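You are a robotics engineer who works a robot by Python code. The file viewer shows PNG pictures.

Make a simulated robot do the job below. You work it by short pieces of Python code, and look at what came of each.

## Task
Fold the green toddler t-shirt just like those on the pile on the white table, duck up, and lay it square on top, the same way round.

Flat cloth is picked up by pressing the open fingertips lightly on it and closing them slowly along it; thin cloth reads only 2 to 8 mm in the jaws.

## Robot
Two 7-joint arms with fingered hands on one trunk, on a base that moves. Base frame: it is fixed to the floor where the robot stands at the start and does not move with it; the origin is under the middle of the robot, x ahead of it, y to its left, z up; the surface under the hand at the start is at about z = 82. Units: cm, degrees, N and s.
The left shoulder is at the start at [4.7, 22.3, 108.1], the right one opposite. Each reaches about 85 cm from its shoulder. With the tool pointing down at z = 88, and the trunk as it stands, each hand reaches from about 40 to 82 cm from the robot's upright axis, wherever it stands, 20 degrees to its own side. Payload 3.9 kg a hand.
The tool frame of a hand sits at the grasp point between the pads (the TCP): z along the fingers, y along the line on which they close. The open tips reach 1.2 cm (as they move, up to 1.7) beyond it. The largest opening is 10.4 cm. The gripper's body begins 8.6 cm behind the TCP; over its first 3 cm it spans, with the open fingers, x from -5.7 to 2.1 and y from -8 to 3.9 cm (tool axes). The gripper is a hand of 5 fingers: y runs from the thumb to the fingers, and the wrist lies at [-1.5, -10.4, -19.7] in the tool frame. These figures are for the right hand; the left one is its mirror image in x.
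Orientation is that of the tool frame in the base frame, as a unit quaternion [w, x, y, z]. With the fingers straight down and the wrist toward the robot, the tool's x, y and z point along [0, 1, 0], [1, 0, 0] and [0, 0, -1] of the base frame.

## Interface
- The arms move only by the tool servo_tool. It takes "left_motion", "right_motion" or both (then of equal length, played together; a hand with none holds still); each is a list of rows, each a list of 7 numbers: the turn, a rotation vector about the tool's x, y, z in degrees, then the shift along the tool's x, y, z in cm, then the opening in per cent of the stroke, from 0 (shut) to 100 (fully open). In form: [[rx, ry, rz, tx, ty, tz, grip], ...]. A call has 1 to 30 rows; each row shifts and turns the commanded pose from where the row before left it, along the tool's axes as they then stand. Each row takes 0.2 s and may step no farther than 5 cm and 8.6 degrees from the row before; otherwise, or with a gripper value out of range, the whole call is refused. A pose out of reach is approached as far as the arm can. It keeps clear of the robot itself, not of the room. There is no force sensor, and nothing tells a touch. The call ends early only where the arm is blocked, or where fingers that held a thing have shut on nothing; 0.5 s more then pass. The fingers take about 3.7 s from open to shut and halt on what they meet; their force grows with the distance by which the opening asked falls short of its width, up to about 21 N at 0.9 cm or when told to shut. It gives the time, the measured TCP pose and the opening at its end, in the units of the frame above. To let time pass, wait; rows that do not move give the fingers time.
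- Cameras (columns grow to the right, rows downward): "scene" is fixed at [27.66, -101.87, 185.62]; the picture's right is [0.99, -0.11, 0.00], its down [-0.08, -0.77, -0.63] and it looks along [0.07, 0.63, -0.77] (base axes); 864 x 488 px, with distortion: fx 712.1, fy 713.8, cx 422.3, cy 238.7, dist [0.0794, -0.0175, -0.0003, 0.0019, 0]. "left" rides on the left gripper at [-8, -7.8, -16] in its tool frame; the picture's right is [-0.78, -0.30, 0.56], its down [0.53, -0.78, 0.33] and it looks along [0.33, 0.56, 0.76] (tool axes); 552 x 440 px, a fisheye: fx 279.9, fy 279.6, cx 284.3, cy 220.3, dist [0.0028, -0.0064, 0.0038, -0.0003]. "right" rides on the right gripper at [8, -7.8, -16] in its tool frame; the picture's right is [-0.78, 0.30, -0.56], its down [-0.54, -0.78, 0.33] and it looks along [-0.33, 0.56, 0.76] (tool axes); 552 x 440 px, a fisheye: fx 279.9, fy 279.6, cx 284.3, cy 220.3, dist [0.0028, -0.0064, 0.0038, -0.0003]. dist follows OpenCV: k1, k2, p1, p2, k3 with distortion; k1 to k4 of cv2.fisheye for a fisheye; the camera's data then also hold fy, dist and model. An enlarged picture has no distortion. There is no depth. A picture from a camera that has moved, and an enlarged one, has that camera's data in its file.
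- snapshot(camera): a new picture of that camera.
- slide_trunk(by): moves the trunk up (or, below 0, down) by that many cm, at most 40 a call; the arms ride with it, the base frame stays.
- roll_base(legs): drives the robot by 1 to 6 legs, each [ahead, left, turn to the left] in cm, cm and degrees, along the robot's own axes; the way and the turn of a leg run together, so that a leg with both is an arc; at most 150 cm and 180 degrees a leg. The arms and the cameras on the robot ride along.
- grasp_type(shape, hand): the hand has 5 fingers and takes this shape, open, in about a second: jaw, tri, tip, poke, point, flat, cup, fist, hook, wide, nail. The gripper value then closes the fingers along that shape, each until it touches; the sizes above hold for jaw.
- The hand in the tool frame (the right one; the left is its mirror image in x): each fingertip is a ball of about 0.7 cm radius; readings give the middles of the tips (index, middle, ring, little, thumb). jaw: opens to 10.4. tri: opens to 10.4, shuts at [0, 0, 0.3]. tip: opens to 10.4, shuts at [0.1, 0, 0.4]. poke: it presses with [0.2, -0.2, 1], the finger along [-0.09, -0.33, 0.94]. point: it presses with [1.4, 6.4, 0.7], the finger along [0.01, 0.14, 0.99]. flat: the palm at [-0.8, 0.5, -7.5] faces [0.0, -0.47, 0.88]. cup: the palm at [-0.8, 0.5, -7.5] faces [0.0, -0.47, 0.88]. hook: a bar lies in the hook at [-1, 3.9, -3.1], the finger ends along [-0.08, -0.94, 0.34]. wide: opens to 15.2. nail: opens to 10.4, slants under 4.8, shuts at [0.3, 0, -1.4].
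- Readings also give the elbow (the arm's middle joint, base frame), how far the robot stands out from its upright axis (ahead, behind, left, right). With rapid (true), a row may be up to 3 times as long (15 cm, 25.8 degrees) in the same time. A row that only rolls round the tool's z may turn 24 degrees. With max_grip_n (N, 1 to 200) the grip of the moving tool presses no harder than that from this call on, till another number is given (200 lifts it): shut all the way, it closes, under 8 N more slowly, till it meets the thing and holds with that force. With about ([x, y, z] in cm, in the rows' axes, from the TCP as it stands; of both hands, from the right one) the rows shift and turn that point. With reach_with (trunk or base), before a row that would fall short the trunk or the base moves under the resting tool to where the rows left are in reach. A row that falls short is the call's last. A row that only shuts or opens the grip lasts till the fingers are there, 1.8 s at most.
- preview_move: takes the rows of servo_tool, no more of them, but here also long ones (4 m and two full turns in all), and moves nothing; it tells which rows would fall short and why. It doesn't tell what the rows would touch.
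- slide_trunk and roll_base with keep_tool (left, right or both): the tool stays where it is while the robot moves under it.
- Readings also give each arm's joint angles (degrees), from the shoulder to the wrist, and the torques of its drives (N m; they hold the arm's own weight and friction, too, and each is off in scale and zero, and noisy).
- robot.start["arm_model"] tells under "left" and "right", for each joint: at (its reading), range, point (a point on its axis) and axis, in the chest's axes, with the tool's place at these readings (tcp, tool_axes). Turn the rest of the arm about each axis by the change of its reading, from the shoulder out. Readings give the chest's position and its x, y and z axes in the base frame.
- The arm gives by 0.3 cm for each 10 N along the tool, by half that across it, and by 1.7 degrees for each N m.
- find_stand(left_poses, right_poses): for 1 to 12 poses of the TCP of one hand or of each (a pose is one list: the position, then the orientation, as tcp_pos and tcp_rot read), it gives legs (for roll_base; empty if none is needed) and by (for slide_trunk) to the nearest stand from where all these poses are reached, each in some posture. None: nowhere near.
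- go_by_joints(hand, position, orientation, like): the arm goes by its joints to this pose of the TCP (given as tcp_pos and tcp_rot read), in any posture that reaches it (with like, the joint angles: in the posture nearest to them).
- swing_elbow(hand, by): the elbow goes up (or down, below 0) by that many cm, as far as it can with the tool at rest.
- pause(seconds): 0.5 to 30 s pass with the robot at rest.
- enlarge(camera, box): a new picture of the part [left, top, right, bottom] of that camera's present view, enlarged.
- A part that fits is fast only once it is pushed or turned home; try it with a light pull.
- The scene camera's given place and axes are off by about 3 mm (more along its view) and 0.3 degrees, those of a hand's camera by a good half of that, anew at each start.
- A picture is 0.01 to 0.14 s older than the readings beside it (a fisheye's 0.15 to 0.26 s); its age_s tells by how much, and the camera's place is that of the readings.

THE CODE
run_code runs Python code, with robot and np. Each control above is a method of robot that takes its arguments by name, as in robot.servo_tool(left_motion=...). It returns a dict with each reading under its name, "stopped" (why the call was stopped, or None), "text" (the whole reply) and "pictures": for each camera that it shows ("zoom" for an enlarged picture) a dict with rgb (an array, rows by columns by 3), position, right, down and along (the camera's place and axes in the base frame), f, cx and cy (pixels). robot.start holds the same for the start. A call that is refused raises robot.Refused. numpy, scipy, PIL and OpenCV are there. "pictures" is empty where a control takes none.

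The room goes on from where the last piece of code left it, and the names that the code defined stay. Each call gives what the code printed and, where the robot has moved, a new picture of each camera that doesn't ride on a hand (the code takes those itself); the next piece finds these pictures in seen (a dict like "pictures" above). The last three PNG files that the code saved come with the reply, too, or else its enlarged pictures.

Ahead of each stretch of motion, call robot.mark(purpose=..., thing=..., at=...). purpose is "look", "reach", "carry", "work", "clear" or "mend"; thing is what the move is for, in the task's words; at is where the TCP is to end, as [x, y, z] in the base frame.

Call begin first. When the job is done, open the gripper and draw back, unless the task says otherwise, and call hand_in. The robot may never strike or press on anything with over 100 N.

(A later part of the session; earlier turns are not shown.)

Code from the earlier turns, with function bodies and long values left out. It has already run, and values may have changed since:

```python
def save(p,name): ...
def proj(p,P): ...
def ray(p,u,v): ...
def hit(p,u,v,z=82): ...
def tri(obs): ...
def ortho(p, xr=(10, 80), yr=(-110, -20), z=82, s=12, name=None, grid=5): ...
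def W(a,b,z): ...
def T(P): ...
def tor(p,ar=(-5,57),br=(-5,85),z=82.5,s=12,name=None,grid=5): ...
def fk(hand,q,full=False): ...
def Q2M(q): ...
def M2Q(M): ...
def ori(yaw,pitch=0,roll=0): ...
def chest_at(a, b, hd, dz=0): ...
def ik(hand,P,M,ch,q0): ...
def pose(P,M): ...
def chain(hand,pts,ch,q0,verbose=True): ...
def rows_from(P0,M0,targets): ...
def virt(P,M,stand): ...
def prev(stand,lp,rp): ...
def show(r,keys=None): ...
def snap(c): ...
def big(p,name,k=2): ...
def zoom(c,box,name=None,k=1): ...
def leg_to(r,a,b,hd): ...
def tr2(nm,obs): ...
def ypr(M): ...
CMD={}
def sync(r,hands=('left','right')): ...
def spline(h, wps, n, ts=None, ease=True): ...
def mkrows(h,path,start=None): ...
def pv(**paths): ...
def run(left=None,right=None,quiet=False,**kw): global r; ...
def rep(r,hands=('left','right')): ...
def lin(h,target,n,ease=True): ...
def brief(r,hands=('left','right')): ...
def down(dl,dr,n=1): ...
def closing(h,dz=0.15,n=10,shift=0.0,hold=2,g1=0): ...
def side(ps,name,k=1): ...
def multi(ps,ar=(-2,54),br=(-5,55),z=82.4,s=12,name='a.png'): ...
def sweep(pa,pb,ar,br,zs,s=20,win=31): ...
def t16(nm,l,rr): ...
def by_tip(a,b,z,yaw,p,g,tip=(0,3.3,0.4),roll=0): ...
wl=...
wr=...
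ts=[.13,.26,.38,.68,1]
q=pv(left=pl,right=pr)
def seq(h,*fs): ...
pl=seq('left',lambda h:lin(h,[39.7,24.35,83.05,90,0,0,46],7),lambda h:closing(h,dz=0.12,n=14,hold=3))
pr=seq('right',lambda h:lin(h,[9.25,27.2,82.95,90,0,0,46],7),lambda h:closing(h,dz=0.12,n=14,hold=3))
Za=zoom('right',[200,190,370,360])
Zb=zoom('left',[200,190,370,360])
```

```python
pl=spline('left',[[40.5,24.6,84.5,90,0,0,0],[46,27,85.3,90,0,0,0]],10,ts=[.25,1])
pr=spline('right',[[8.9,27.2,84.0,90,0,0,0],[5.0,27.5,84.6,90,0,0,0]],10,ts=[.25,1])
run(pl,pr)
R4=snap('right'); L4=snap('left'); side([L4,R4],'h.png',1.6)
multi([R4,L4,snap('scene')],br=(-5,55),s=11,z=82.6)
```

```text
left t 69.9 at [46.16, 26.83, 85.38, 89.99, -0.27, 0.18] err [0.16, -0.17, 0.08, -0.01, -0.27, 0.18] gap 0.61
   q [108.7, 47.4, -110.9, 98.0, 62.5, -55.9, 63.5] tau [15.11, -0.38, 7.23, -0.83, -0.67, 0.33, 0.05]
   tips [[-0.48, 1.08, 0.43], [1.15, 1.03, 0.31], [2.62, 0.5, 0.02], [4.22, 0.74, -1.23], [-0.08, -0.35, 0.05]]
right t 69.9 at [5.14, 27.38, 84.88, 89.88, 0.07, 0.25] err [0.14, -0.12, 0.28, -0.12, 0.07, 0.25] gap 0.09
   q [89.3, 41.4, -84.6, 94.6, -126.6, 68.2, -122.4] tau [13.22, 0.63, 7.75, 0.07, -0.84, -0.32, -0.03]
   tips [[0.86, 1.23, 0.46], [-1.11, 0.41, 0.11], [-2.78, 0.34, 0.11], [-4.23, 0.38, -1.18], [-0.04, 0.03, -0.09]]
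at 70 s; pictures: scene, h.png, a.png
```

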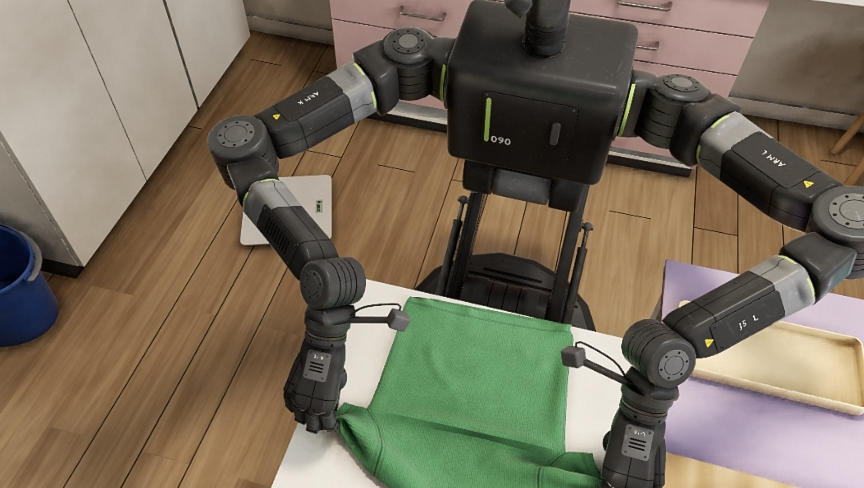

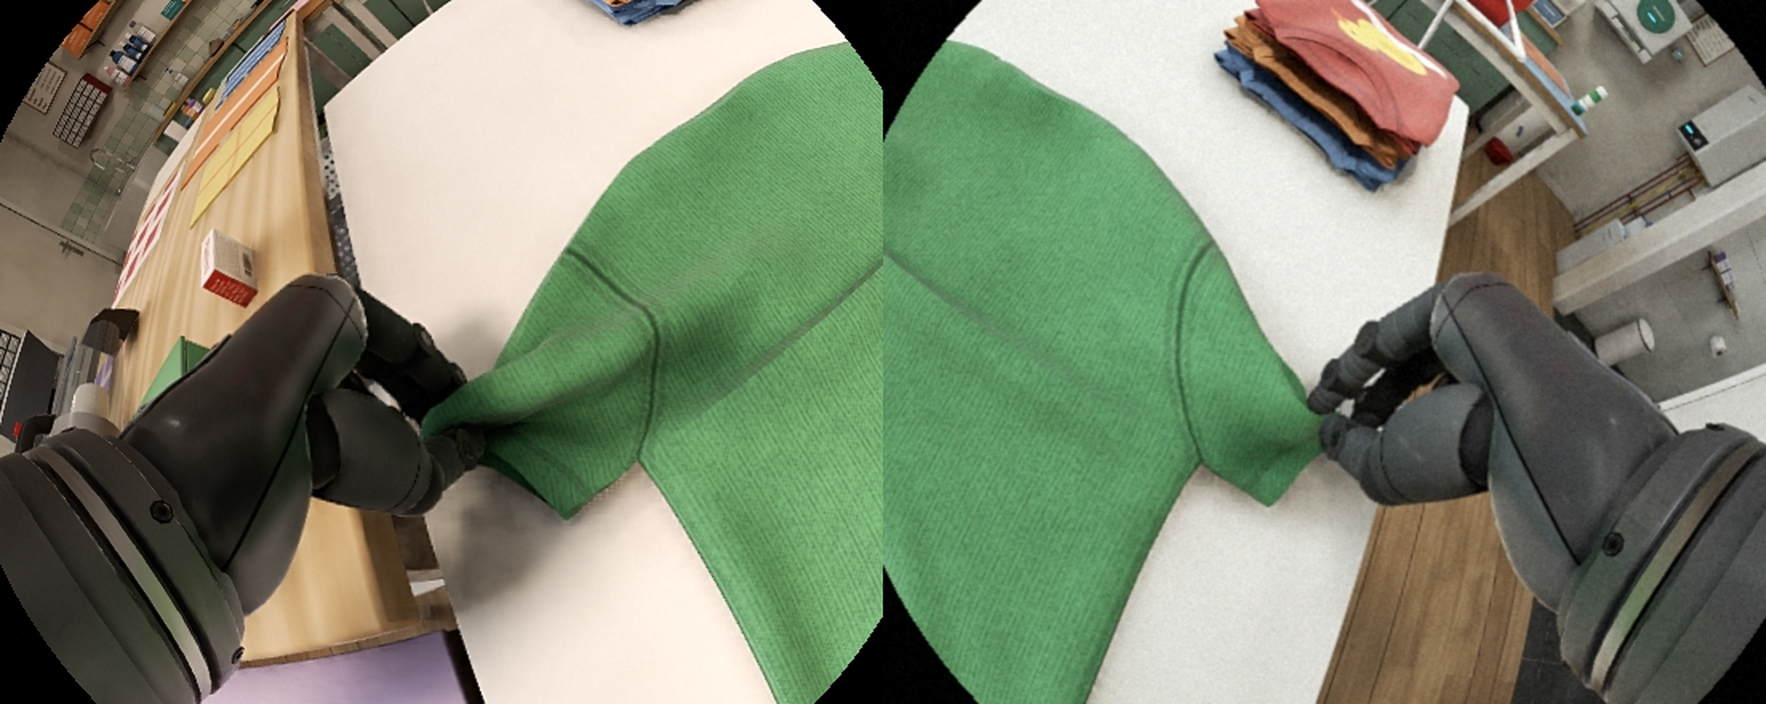

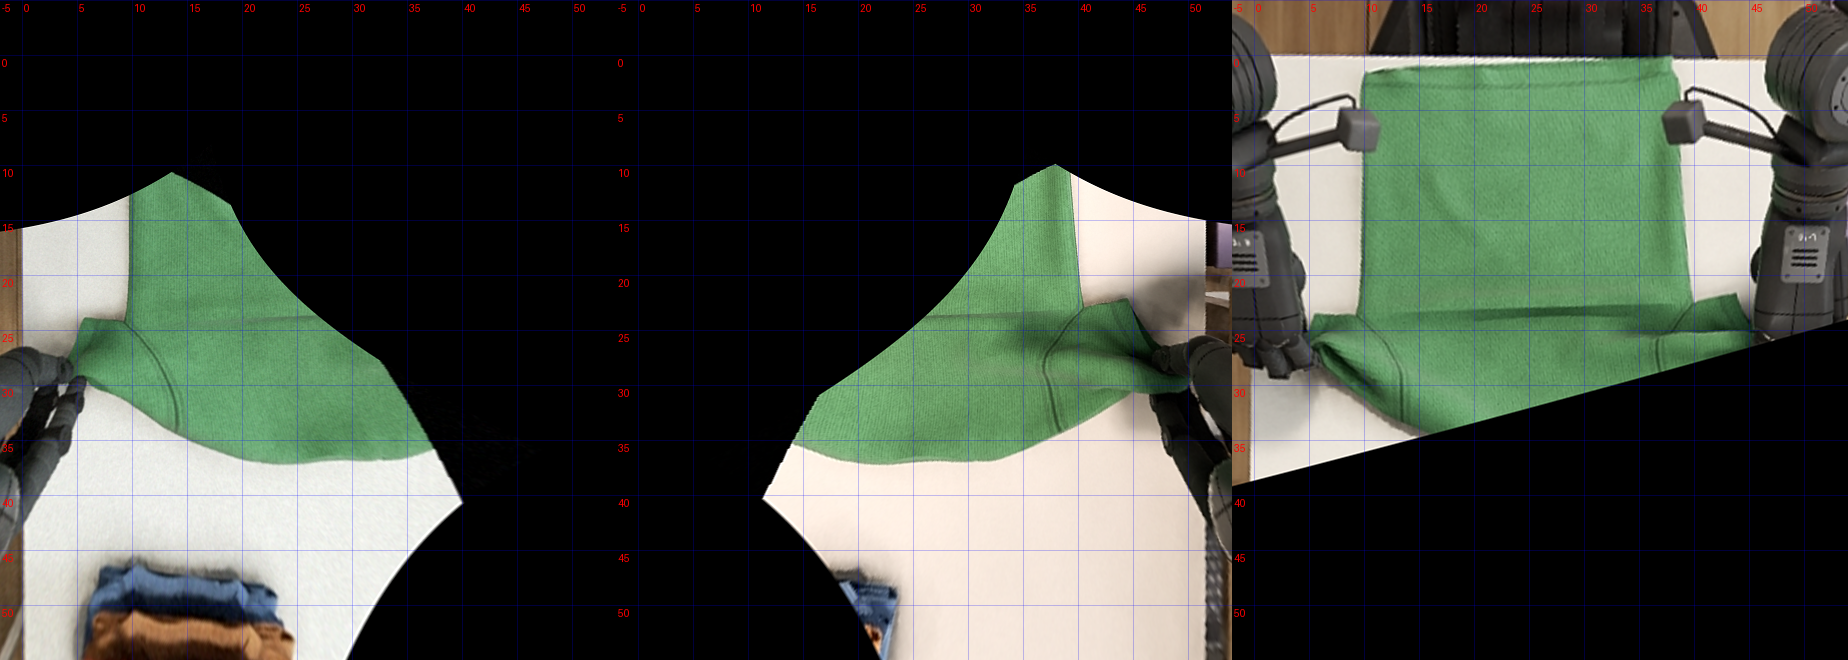

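```python
pl=lin('left',[46.3,26.5,93.5,90,0,0,0],8); pr=lin('right',[4.8,27,93.3,90,0,0,0],8)
run(pl,pr)
R4=snap('right'); L4=snap('left'); side([L4,R4],'h.png',1.6)
Zs=zoom('scene',[300,290,650,488],'z.png',2)
```

```text
left t 72.0 at [46.4, 26.38, 93.61, 90.1, -0.15, 0.2] err [0.1, -0.12, 0.11, 0.1, -0.15, 0.2] gap 0.61
   q [117.5, 48.6, -107.8, 98.7, 72.1, -63.0, 57.1] tau [14.88, -1.64, 7.29, -1.98, -0.6, 0.41, 0.02]
   tips [[-0.48, 1.08, 0.43], [1.15, 1.03, 0.31], [2.62, 0.5, 0.02], [4.22, 0.74, -1.23], [-0.08, -0.35, 0.05]]
right t 72.0 at [4.98, 26.88, 93.55, 89.88, 0.09, 0.13] err [0.18, -0.12, 0.25, -0.12, 0.09, 0.13] gap 0.09
   q [97.5, 41.8, -80.6, 95.5, -118.5, 76.5, -126.3] tau [13.87, 0.22, 7.91, -0.28, -0.72, -0.24, -0.03]
   tips [[0.86, 1.23, 0.46], [-1.11, 0.41, 0.11], [-2.78, 0.34, 0.11], [-4.23, 0.38, -1.18], [-0.04, 0.03, -0.09]]
at 72 s; pictures: scene, h.png, z.png
```

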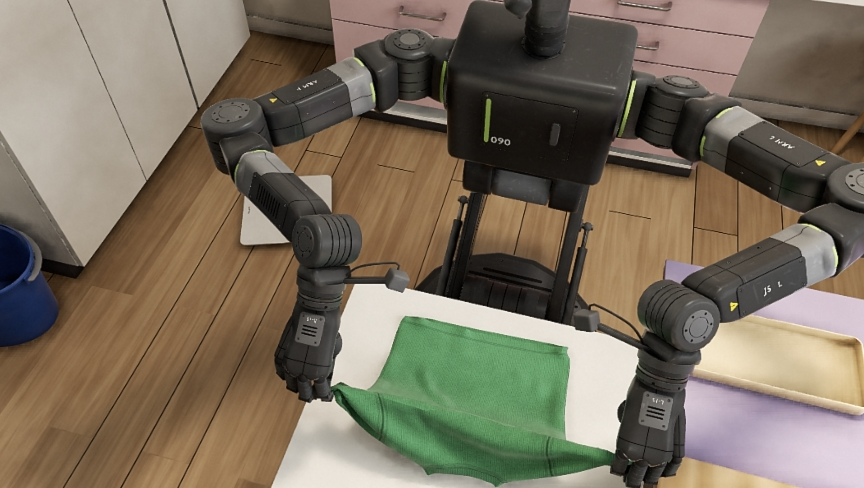

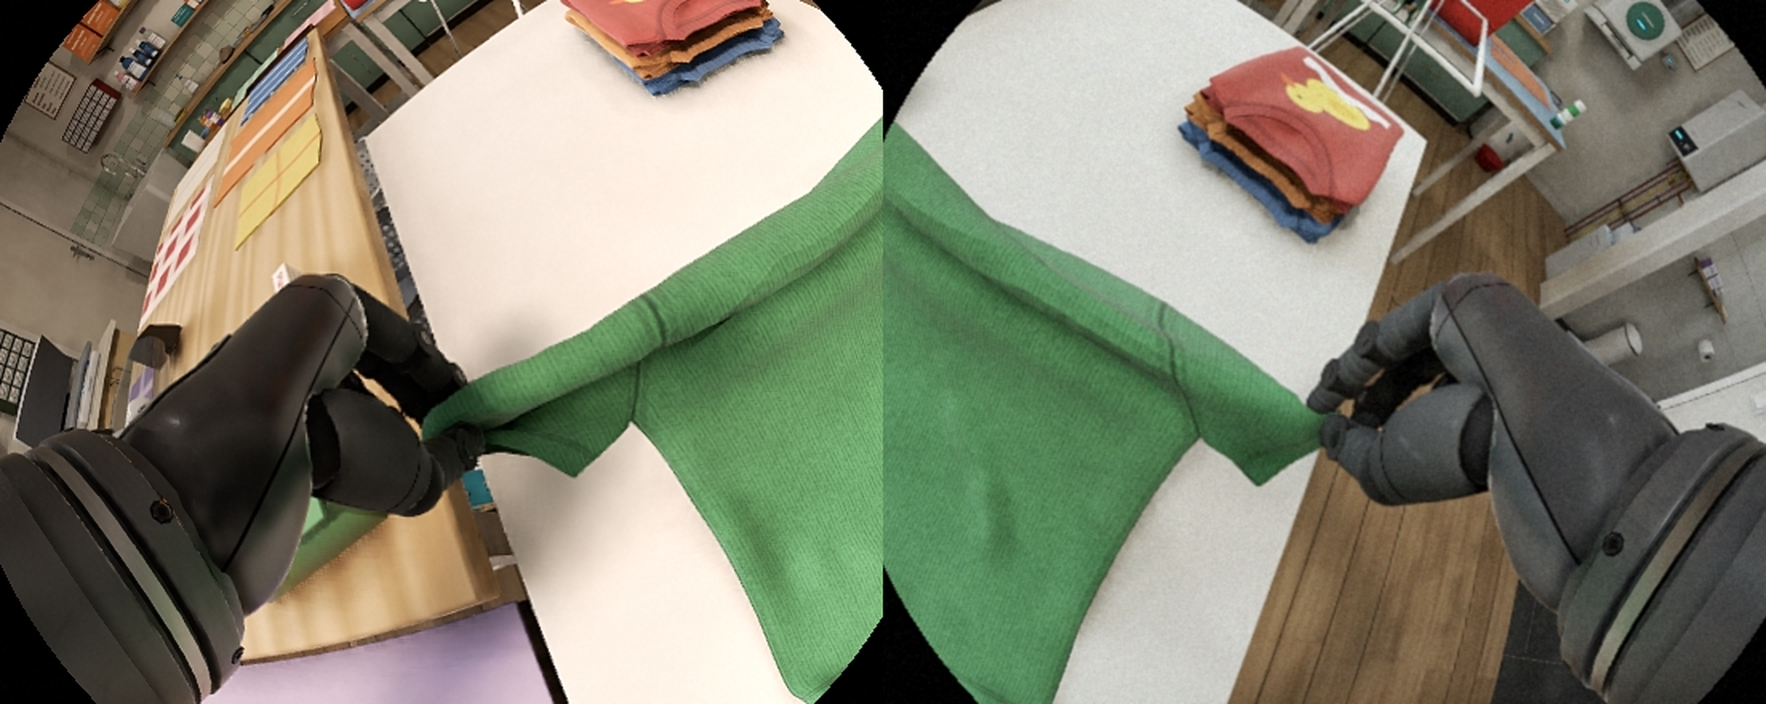

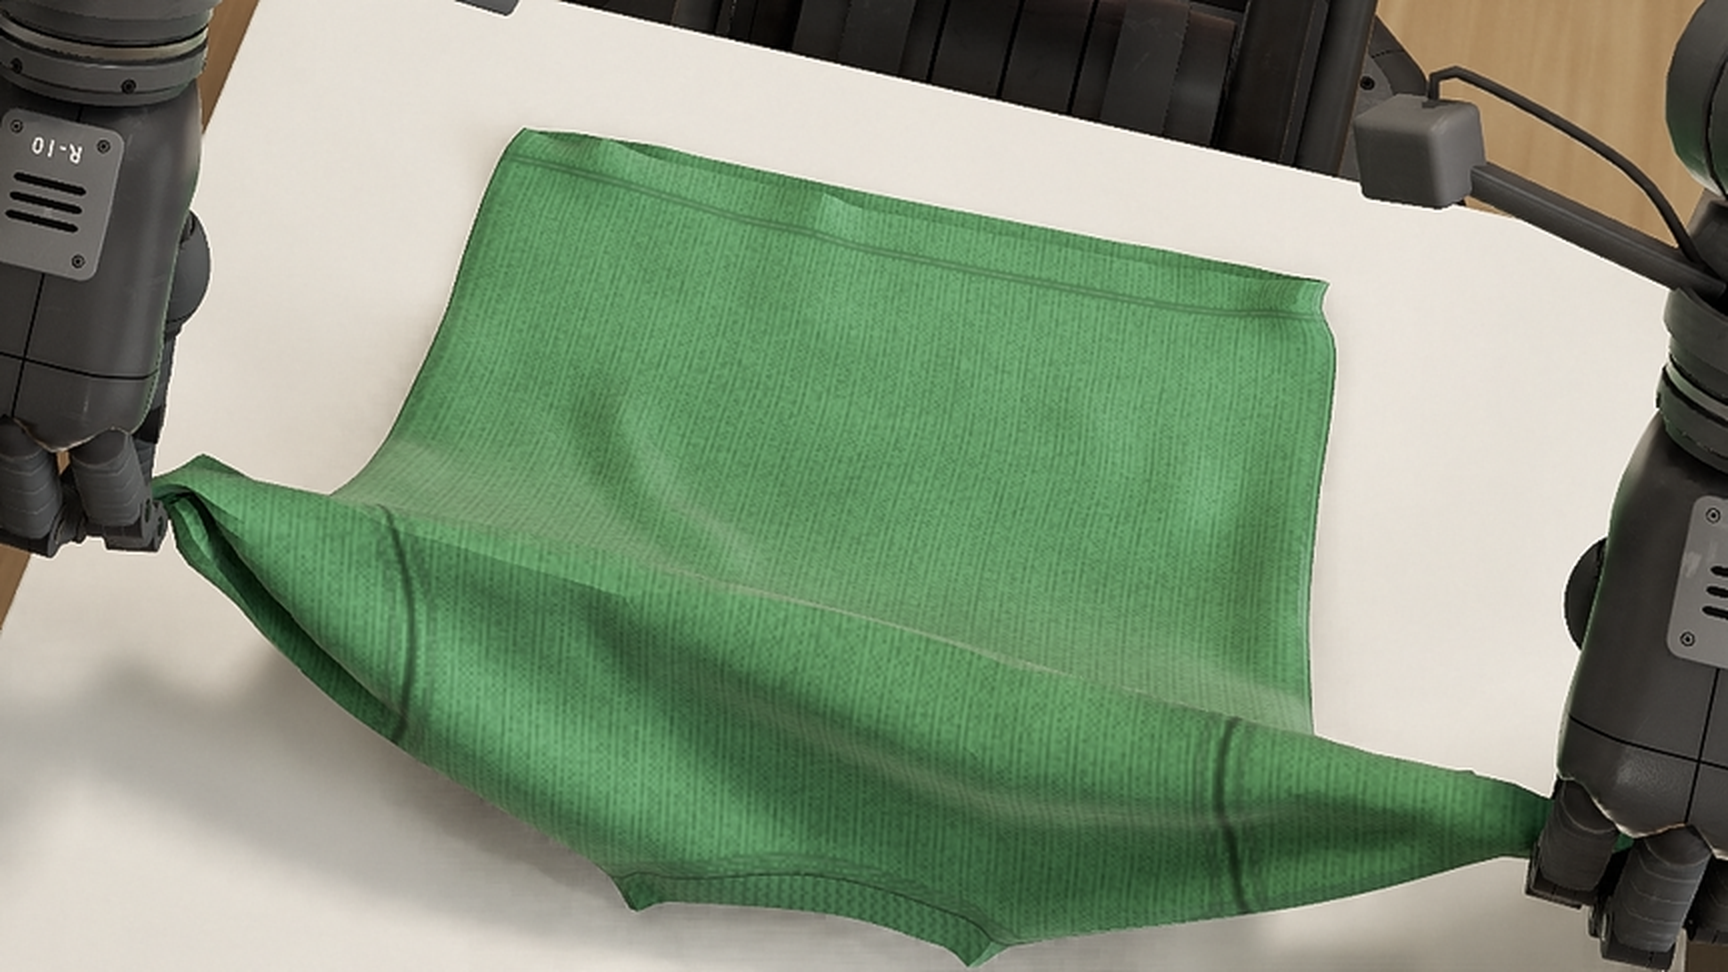

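```python
print(T(hit(Zs,637/2,910/2,82.3)),T(hit(Zs,975/2,966/2,82.3)))
pl=spline('left',[[46.3,22,92.3,90,0,0,0],[46.3,19.5,88.5,90,0,0,0]],6,ts=[.5,1]); pr=spline('right',[[4.8,22.5,92.1,90,0,0,0],[4.8,20,88.3,90,0,0,0]],6,ts=[.5,1])
run(pl,pr)
R4=snap('right'); L4=snap('left'); side([L4,R4],'h.png',1.6)
Zs=zoom('scene',[300,290,650,488],'z.png',2)
```

```text
[21.2 31.1 82.3] [31.2 30.2 82.3]
left t 74.1 at [46.41, 19.25, 88.58, 89.99, -0.27, 0.18] err [0.11, -0.25, 0.08, -0.01, -0.27, 0.18] gap 0.61
   q [114.5, 56.5, -110.7, 116.0, 61.0, -63.8, 69.4] tau [13.49, -1.98, 6.86, -1.12, -0.61, 0.31, -0.06]
   tips [[-0.48, 1.08, 0.43], [1.15, 1.03, 0.31], [2.62, 0.5, 0.02], [4.22, 0.74, -1.23], [-0.08, -0.35, 0.05]]
right t 74.1 at [4.96, 19.8, 88.56, 89.88, 0.07, 0.25] err [0.16, -0.2, 0.26, -0.12, 0.07, 0.25] gap 0.09
   q [92.9, 49.6, -84.2, 113.1, -124.9, 76.3, -114.7] tau [11.63, -0.08, 7.56, -0.27, -0.81, -0.15, 0.0]
   tips [[0.86, 1.23, 0.46], [-1.11, 0.41, 0.11], [-2.78, 0.34, 0.11], [-4.23, 0.38, -1.18], [-0.04, 0.03, -0.09]]
at 74 s; pictures: scene, h.png, z.png
```

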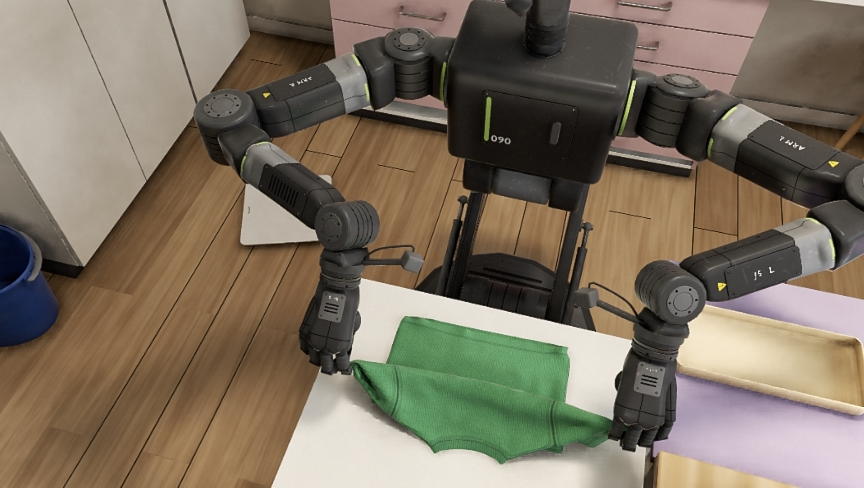

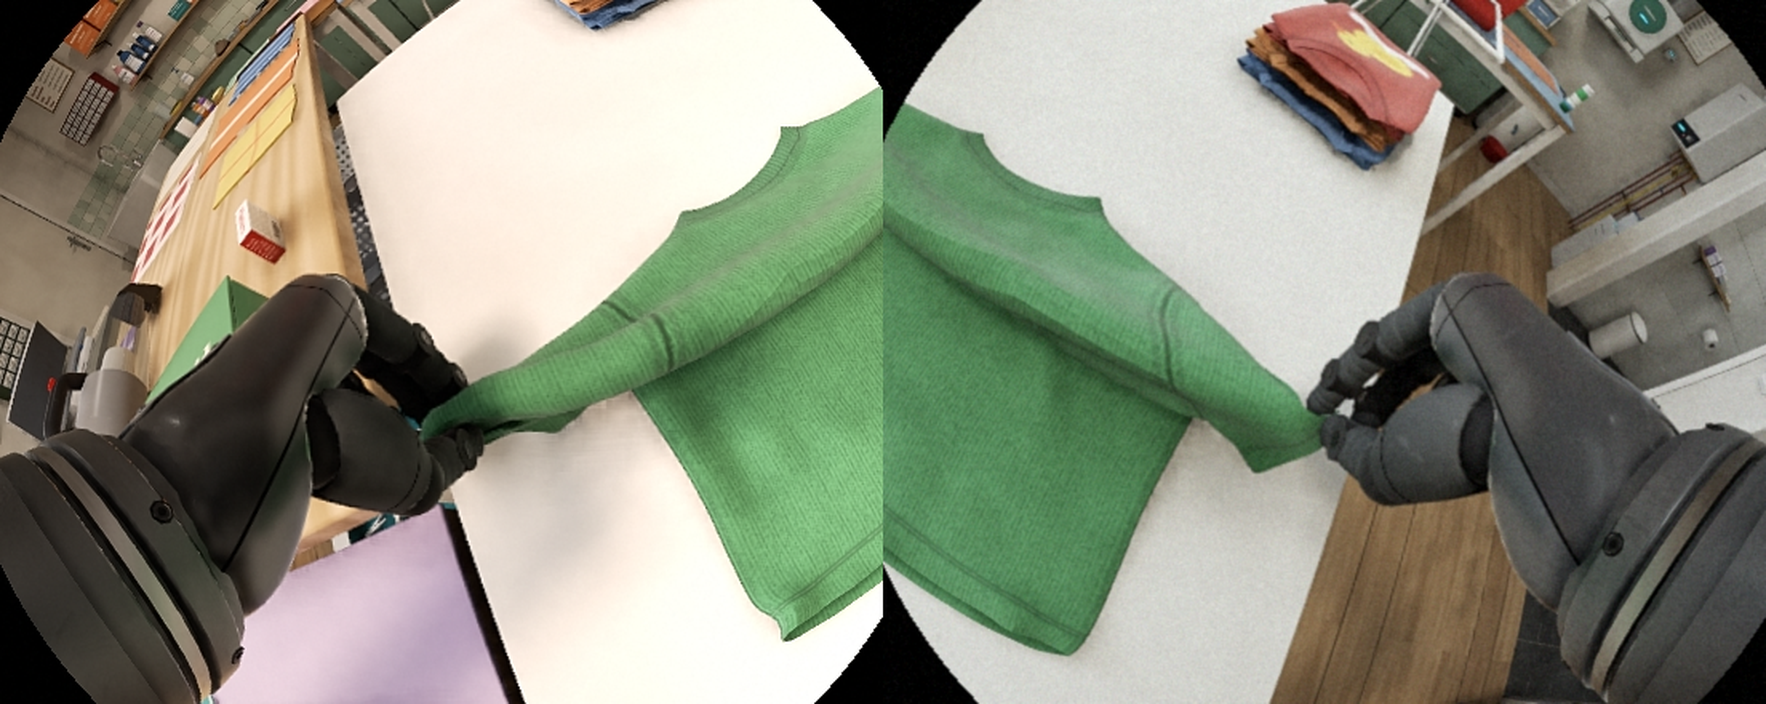

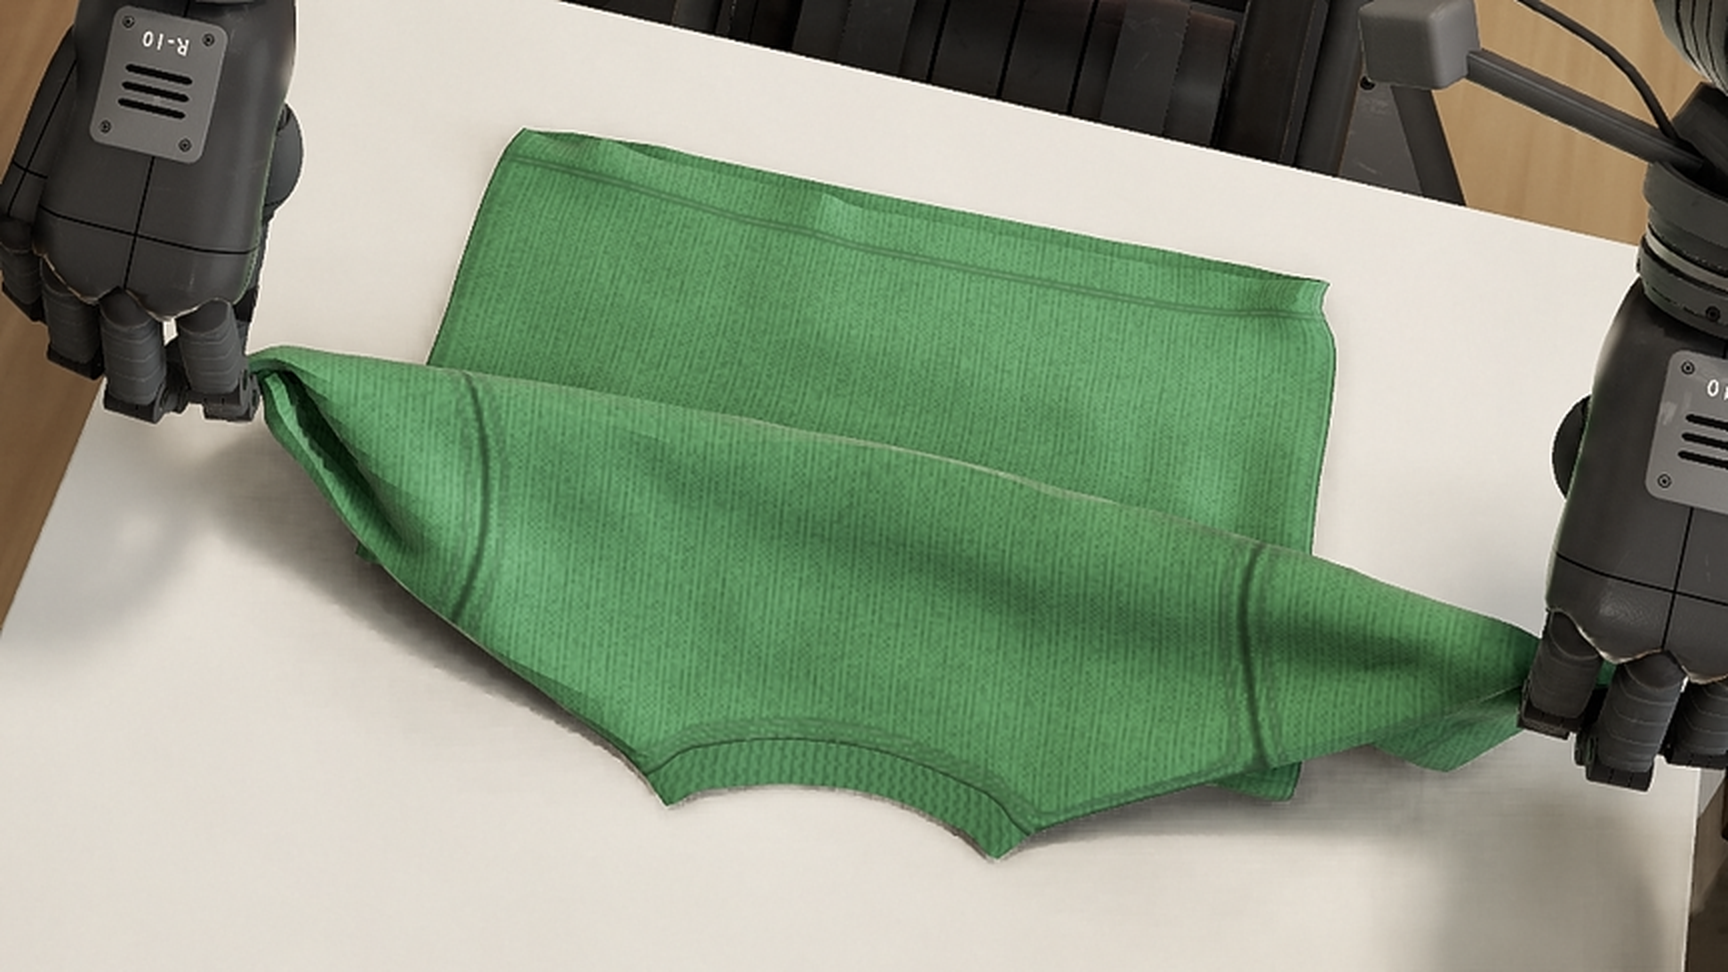

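```python
pl=spline('left',[[46.2,21,86.2,90,0,0,0],[46.0,26,85.2,90,0,0,0],[45.7,32.3,84.5,90,0,0,0]],12,ts=[.25,.55,1]); pr=spline('right',[[4.7,21.5,86.0,90,0,0,0],[4.5,26.5,85.0,90,0,0,0],[4.3,32.8,84.2,90,0,0,0]],12,ts=[.25,.55,1])
run(pl,pr)
R4=snap('right'); L4=snap('left'); side([L4,R4],'h.png',1.6)
multi([R4,L4,snap('scene')],br=(-5,55),s=11,z=82.6)
```

```text
left t 77.0 at [45.79, 32.14, 84.59, 89.99, 0.13, -0.09] err [0.09, -0.16, 0.09, -0.01, 0.13, -0.09] gap 0.61
   q [105.5, 40.8, -109.3, 84.1, 66.6, -51.8, 56.6] tau [16.88, -0.46, 6.84, -1.26, -0.62, 0.46, 0.08]
   tips [[-0.48, 1.08, 0.43], [1.15, 1.03, 0.31], [2.62, 0.5, 0.02], [4.22, 0.74, -1.23], [-0.08, -0.35, 0.05]]
right t 77.0 at [4.5, 32.65, 84.51, 89.88, 0.07, 0.25] err [0.2, -0.15, 0.31, -0.12, 0.07, 0.25] gap 0.09
   q [90.2, 35.6, -85.0, 79.9, -123.2, 63.3, -130.5] tau [14.87, 0.54, 7.39, 0.65, -0.77, -0.34, 0.04]
   tips [[0.86, 1.23, 0.46], [-1.11, 0.41, 0.11], [-2.78, 0.34, 0.11], [-4.23, 0.38, -1.18], [-0.06, 0.2, 0.07]]
at 77 s; pictures: scene, h.png, a.png
```

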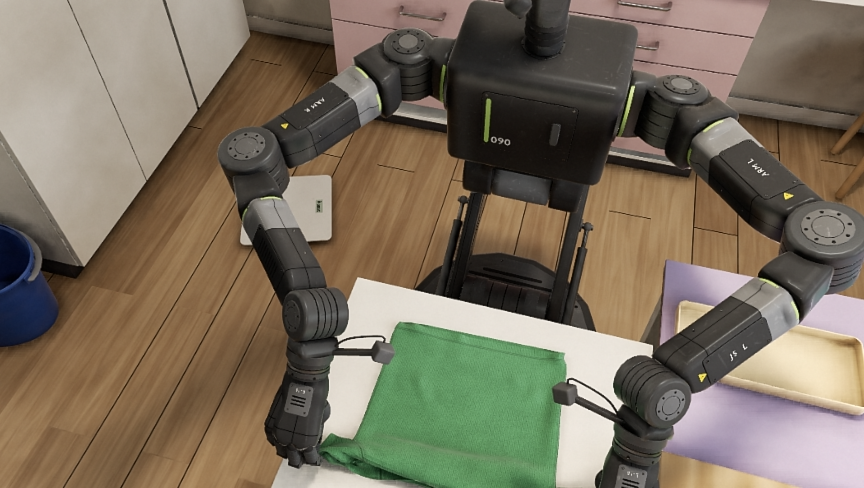

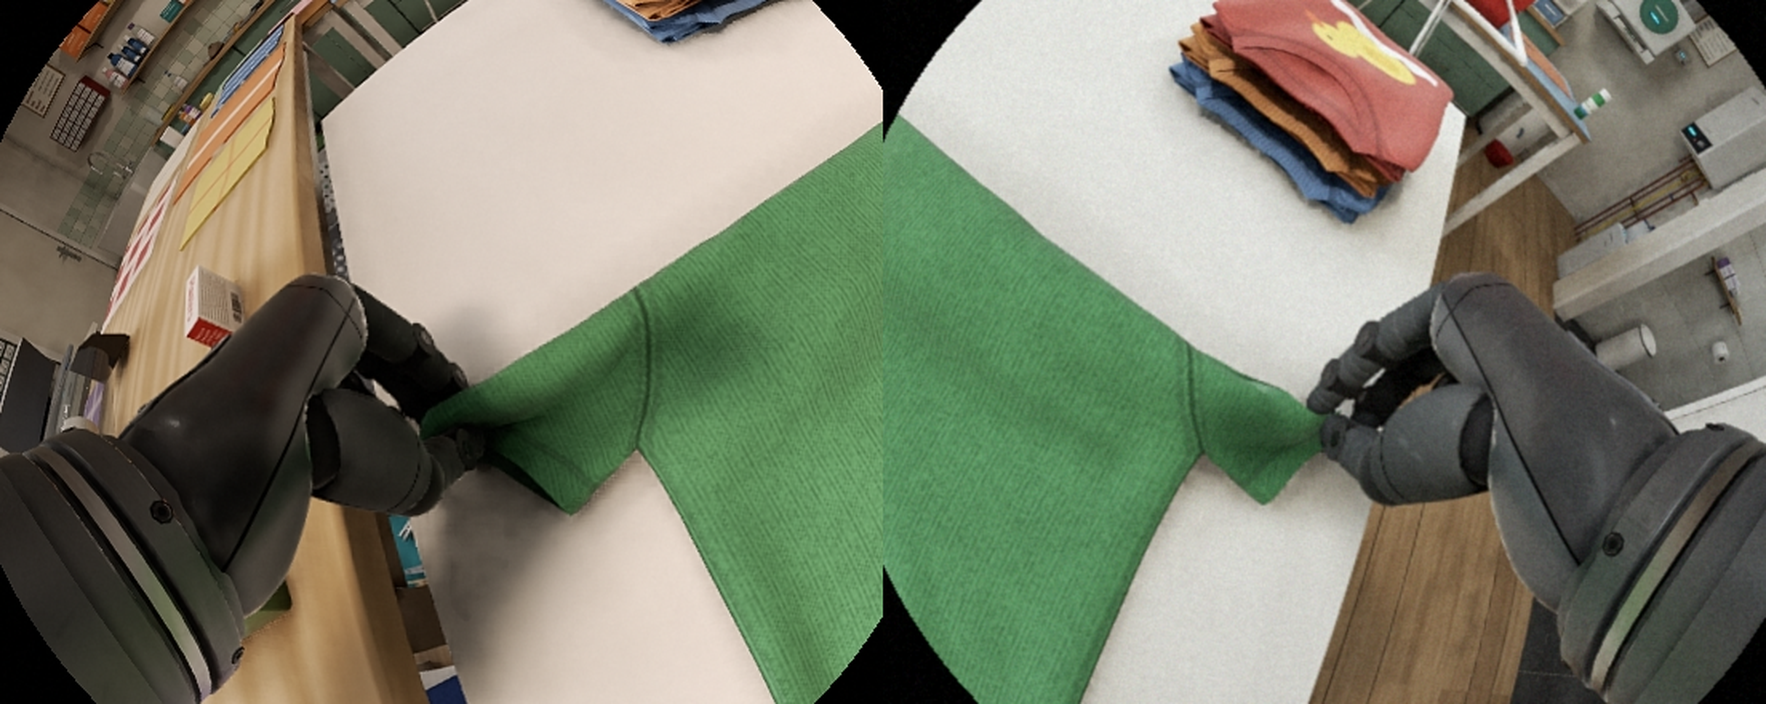

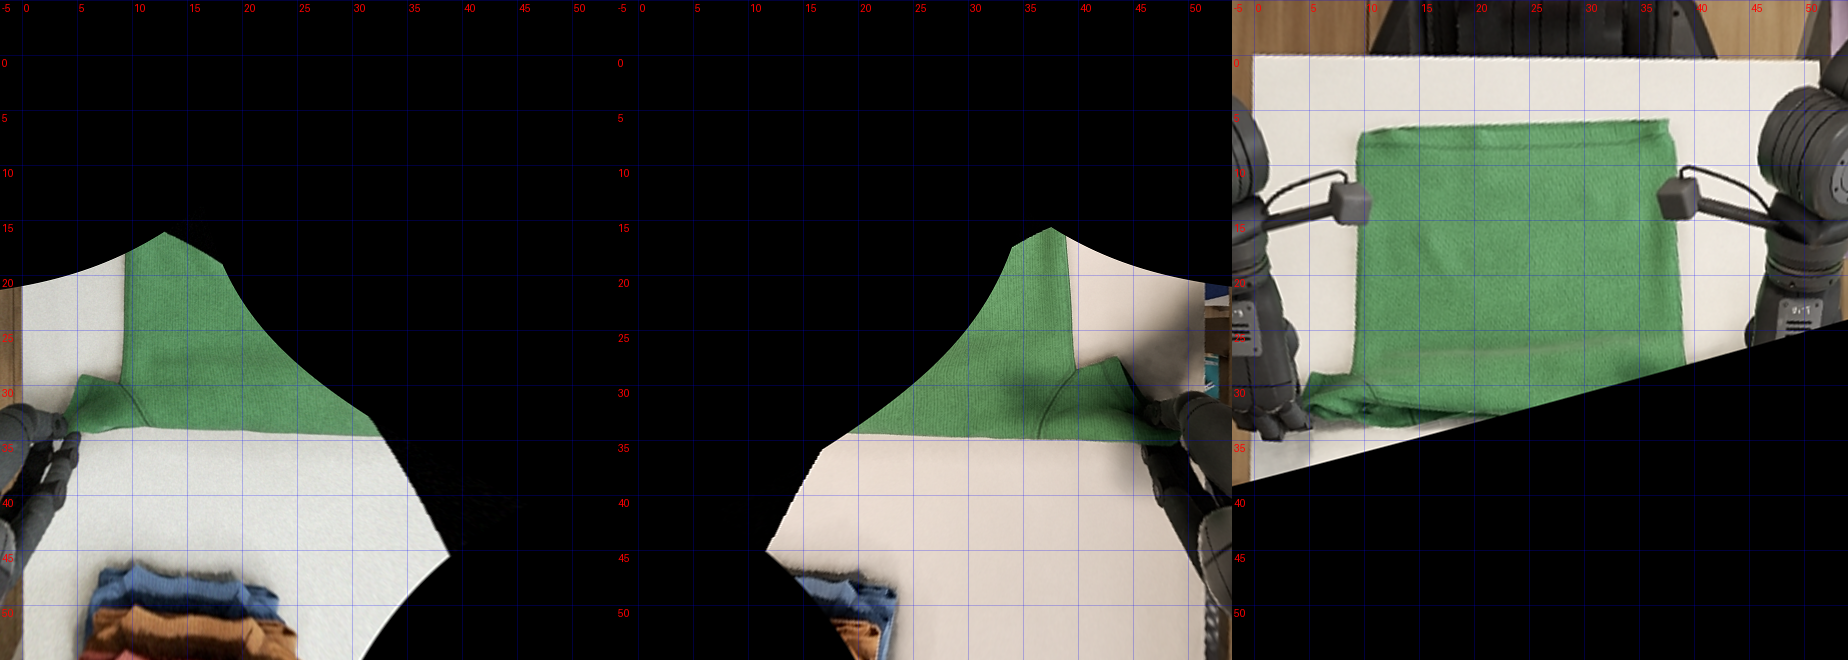

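```python
pl=spline('left',[[46.0,35,90.5,90,0,0,0],[46.3,39.3,93.6,90,0,0,0]],9,ts=[.55,1]); pr=spline('right',[[4.5,35.3,90.3,90,0,0,0],[4.8,39.6,93.4,90,0,0,0]],9,ts=[.55,1])
run(pl,pr)
R4=snap('right'); L4=snap('left'); side([L4,R4],'h.png',1.6)
multi([R4,L4,snap('scene')],br=(-5,55),s=11,z=82.6)
```

```text
left t 79.4 at [46.36, 39.17, 93.63, 89.99, 0.13, -0.09] err [0.06, -0.13, 0.03, -0.01, 0.13, -0.09] gap 0.61
   q [109.1, 30.8, -102.9, 59.8, 81.8, -57.2, 35.1] tau [20.29, 0.37, 5.87, -1.53, -0.55, 0.72, 0.02]
   tips [[-0.48, 1.08, 0.43], [1.15, 1.03, 0.31], [2.62, 0.5, 0.02], [4.22, 0.74, -1.23], [-0.08, -0.35, 0.05]]
right t 79.4 at [5.01, 39.52, 93.7, 89.88, 0.07, 0.25] err [0.21, -0.08, 0.3, -0.12, 0.07, 0.25] gap 0.09
   q [99.0, 23.1, -81.1, 54.6, -113.5, 66.4, -147.2] tau [16.75, 0.24, 5.9, 0.58, -0.64, -0.49, 0.06]
   tips [[0.86, 1.23, 0.46], [-1.11, 0.41, 0.11], [-2.78, 0.34, 0.11], [-4.23, 0.38, -1.18], [-0.06, 0.2, 0.07]]
at 80 s; pictures: scene, h.png, a.png
```

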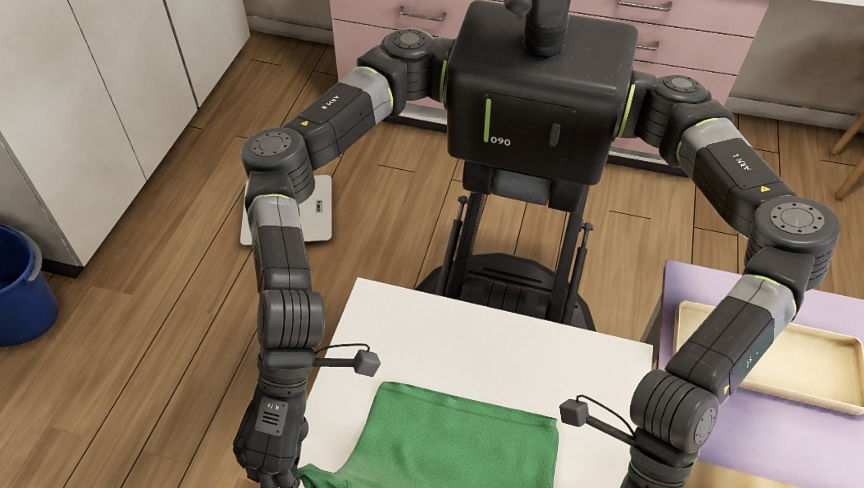

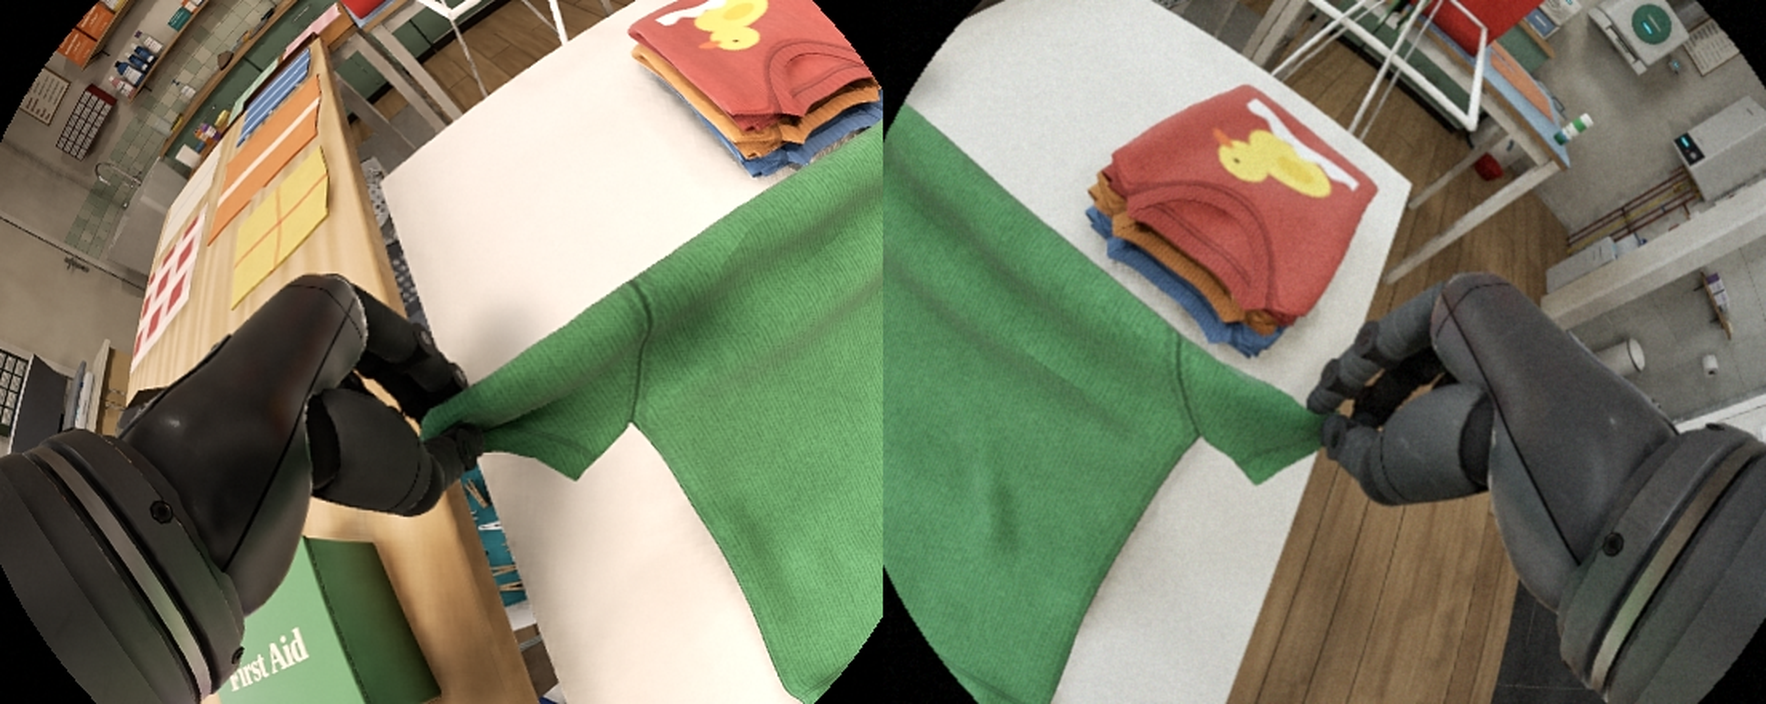

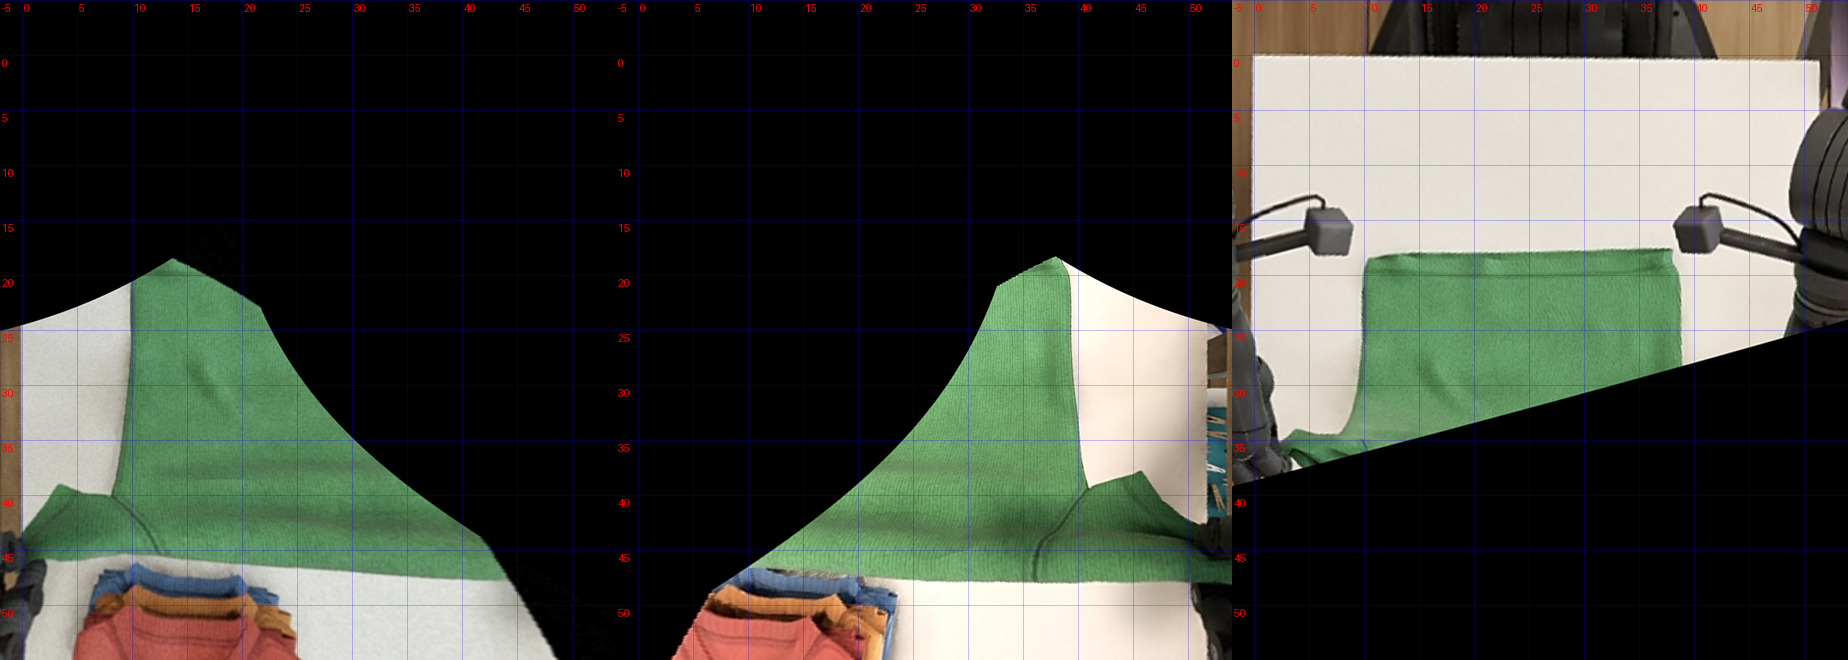

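```python
pl=spline('left',[[46.3,39.3,95.2,90,0,0,0],[46.3,37,93.6,90,0,0,0],[46.2,33.8,92.2,90,0,0,0],[46.1,31.2,88.5,90,0,0,0]],10,ts=[.25,.45,.67,1])
pr=spline('right',[[4.8,39.6,95.0,90,0,0,0],[4.8,37.3,93.4,90,0,0,0],[4.7,34.1,92.0,90,0,0,0],[4.6,31.5,88.3,90,0,0,0]],10,ts=[.25,.45,.67,1])
run(pl,pr)
R4=snap('right'); L4=snap('left'); side([L4,R4],'h.png',1.6)
```

```text
left t 82.7 at [46.22, 31.02, 88.59, 89.99, -0.07, -0.25] err [0.12, -0.18, 0.09, -0.01, -0.07, -0.25] gap 0.61
   q [110.2, 42.9, -108.8, 87.3, 70.2, -55.5, 54.8] tau [16.6, -0.61, 7.09, -1.68, -0.48, 0.46, -0.02]
   tips [[-0.48, 1.08, 0.43], [1.15, 1.03, 0.31], [2.62, 0.5, 0.02], [4.22, 0.74, -1.23], [-0.08, -0.35, 0.05]]
right t 82.7 at [4.82, 31.38, 88.6, 89.88, 0.07, 0.25] err [0.22, -0.12, 0.3, -0.12, 0.07, 0.25] gap 0.09
   q [93.9, 37.0, -84.1, 84.0, -120.8, 67.9, -129.7] tau [14.46, -0.36, 7.88, -0.09, -0.58, -0.29, -0.04]
   tips [[0.86, 1.23, 0.46], [-1.11, 0.41, 0.11], [-2.78, 0.34, 0.11], [-4.23, 0.38, -1.18], [-0.06, 0.2, 0.07]]
at 83 s; pictures: scene, h.png
```

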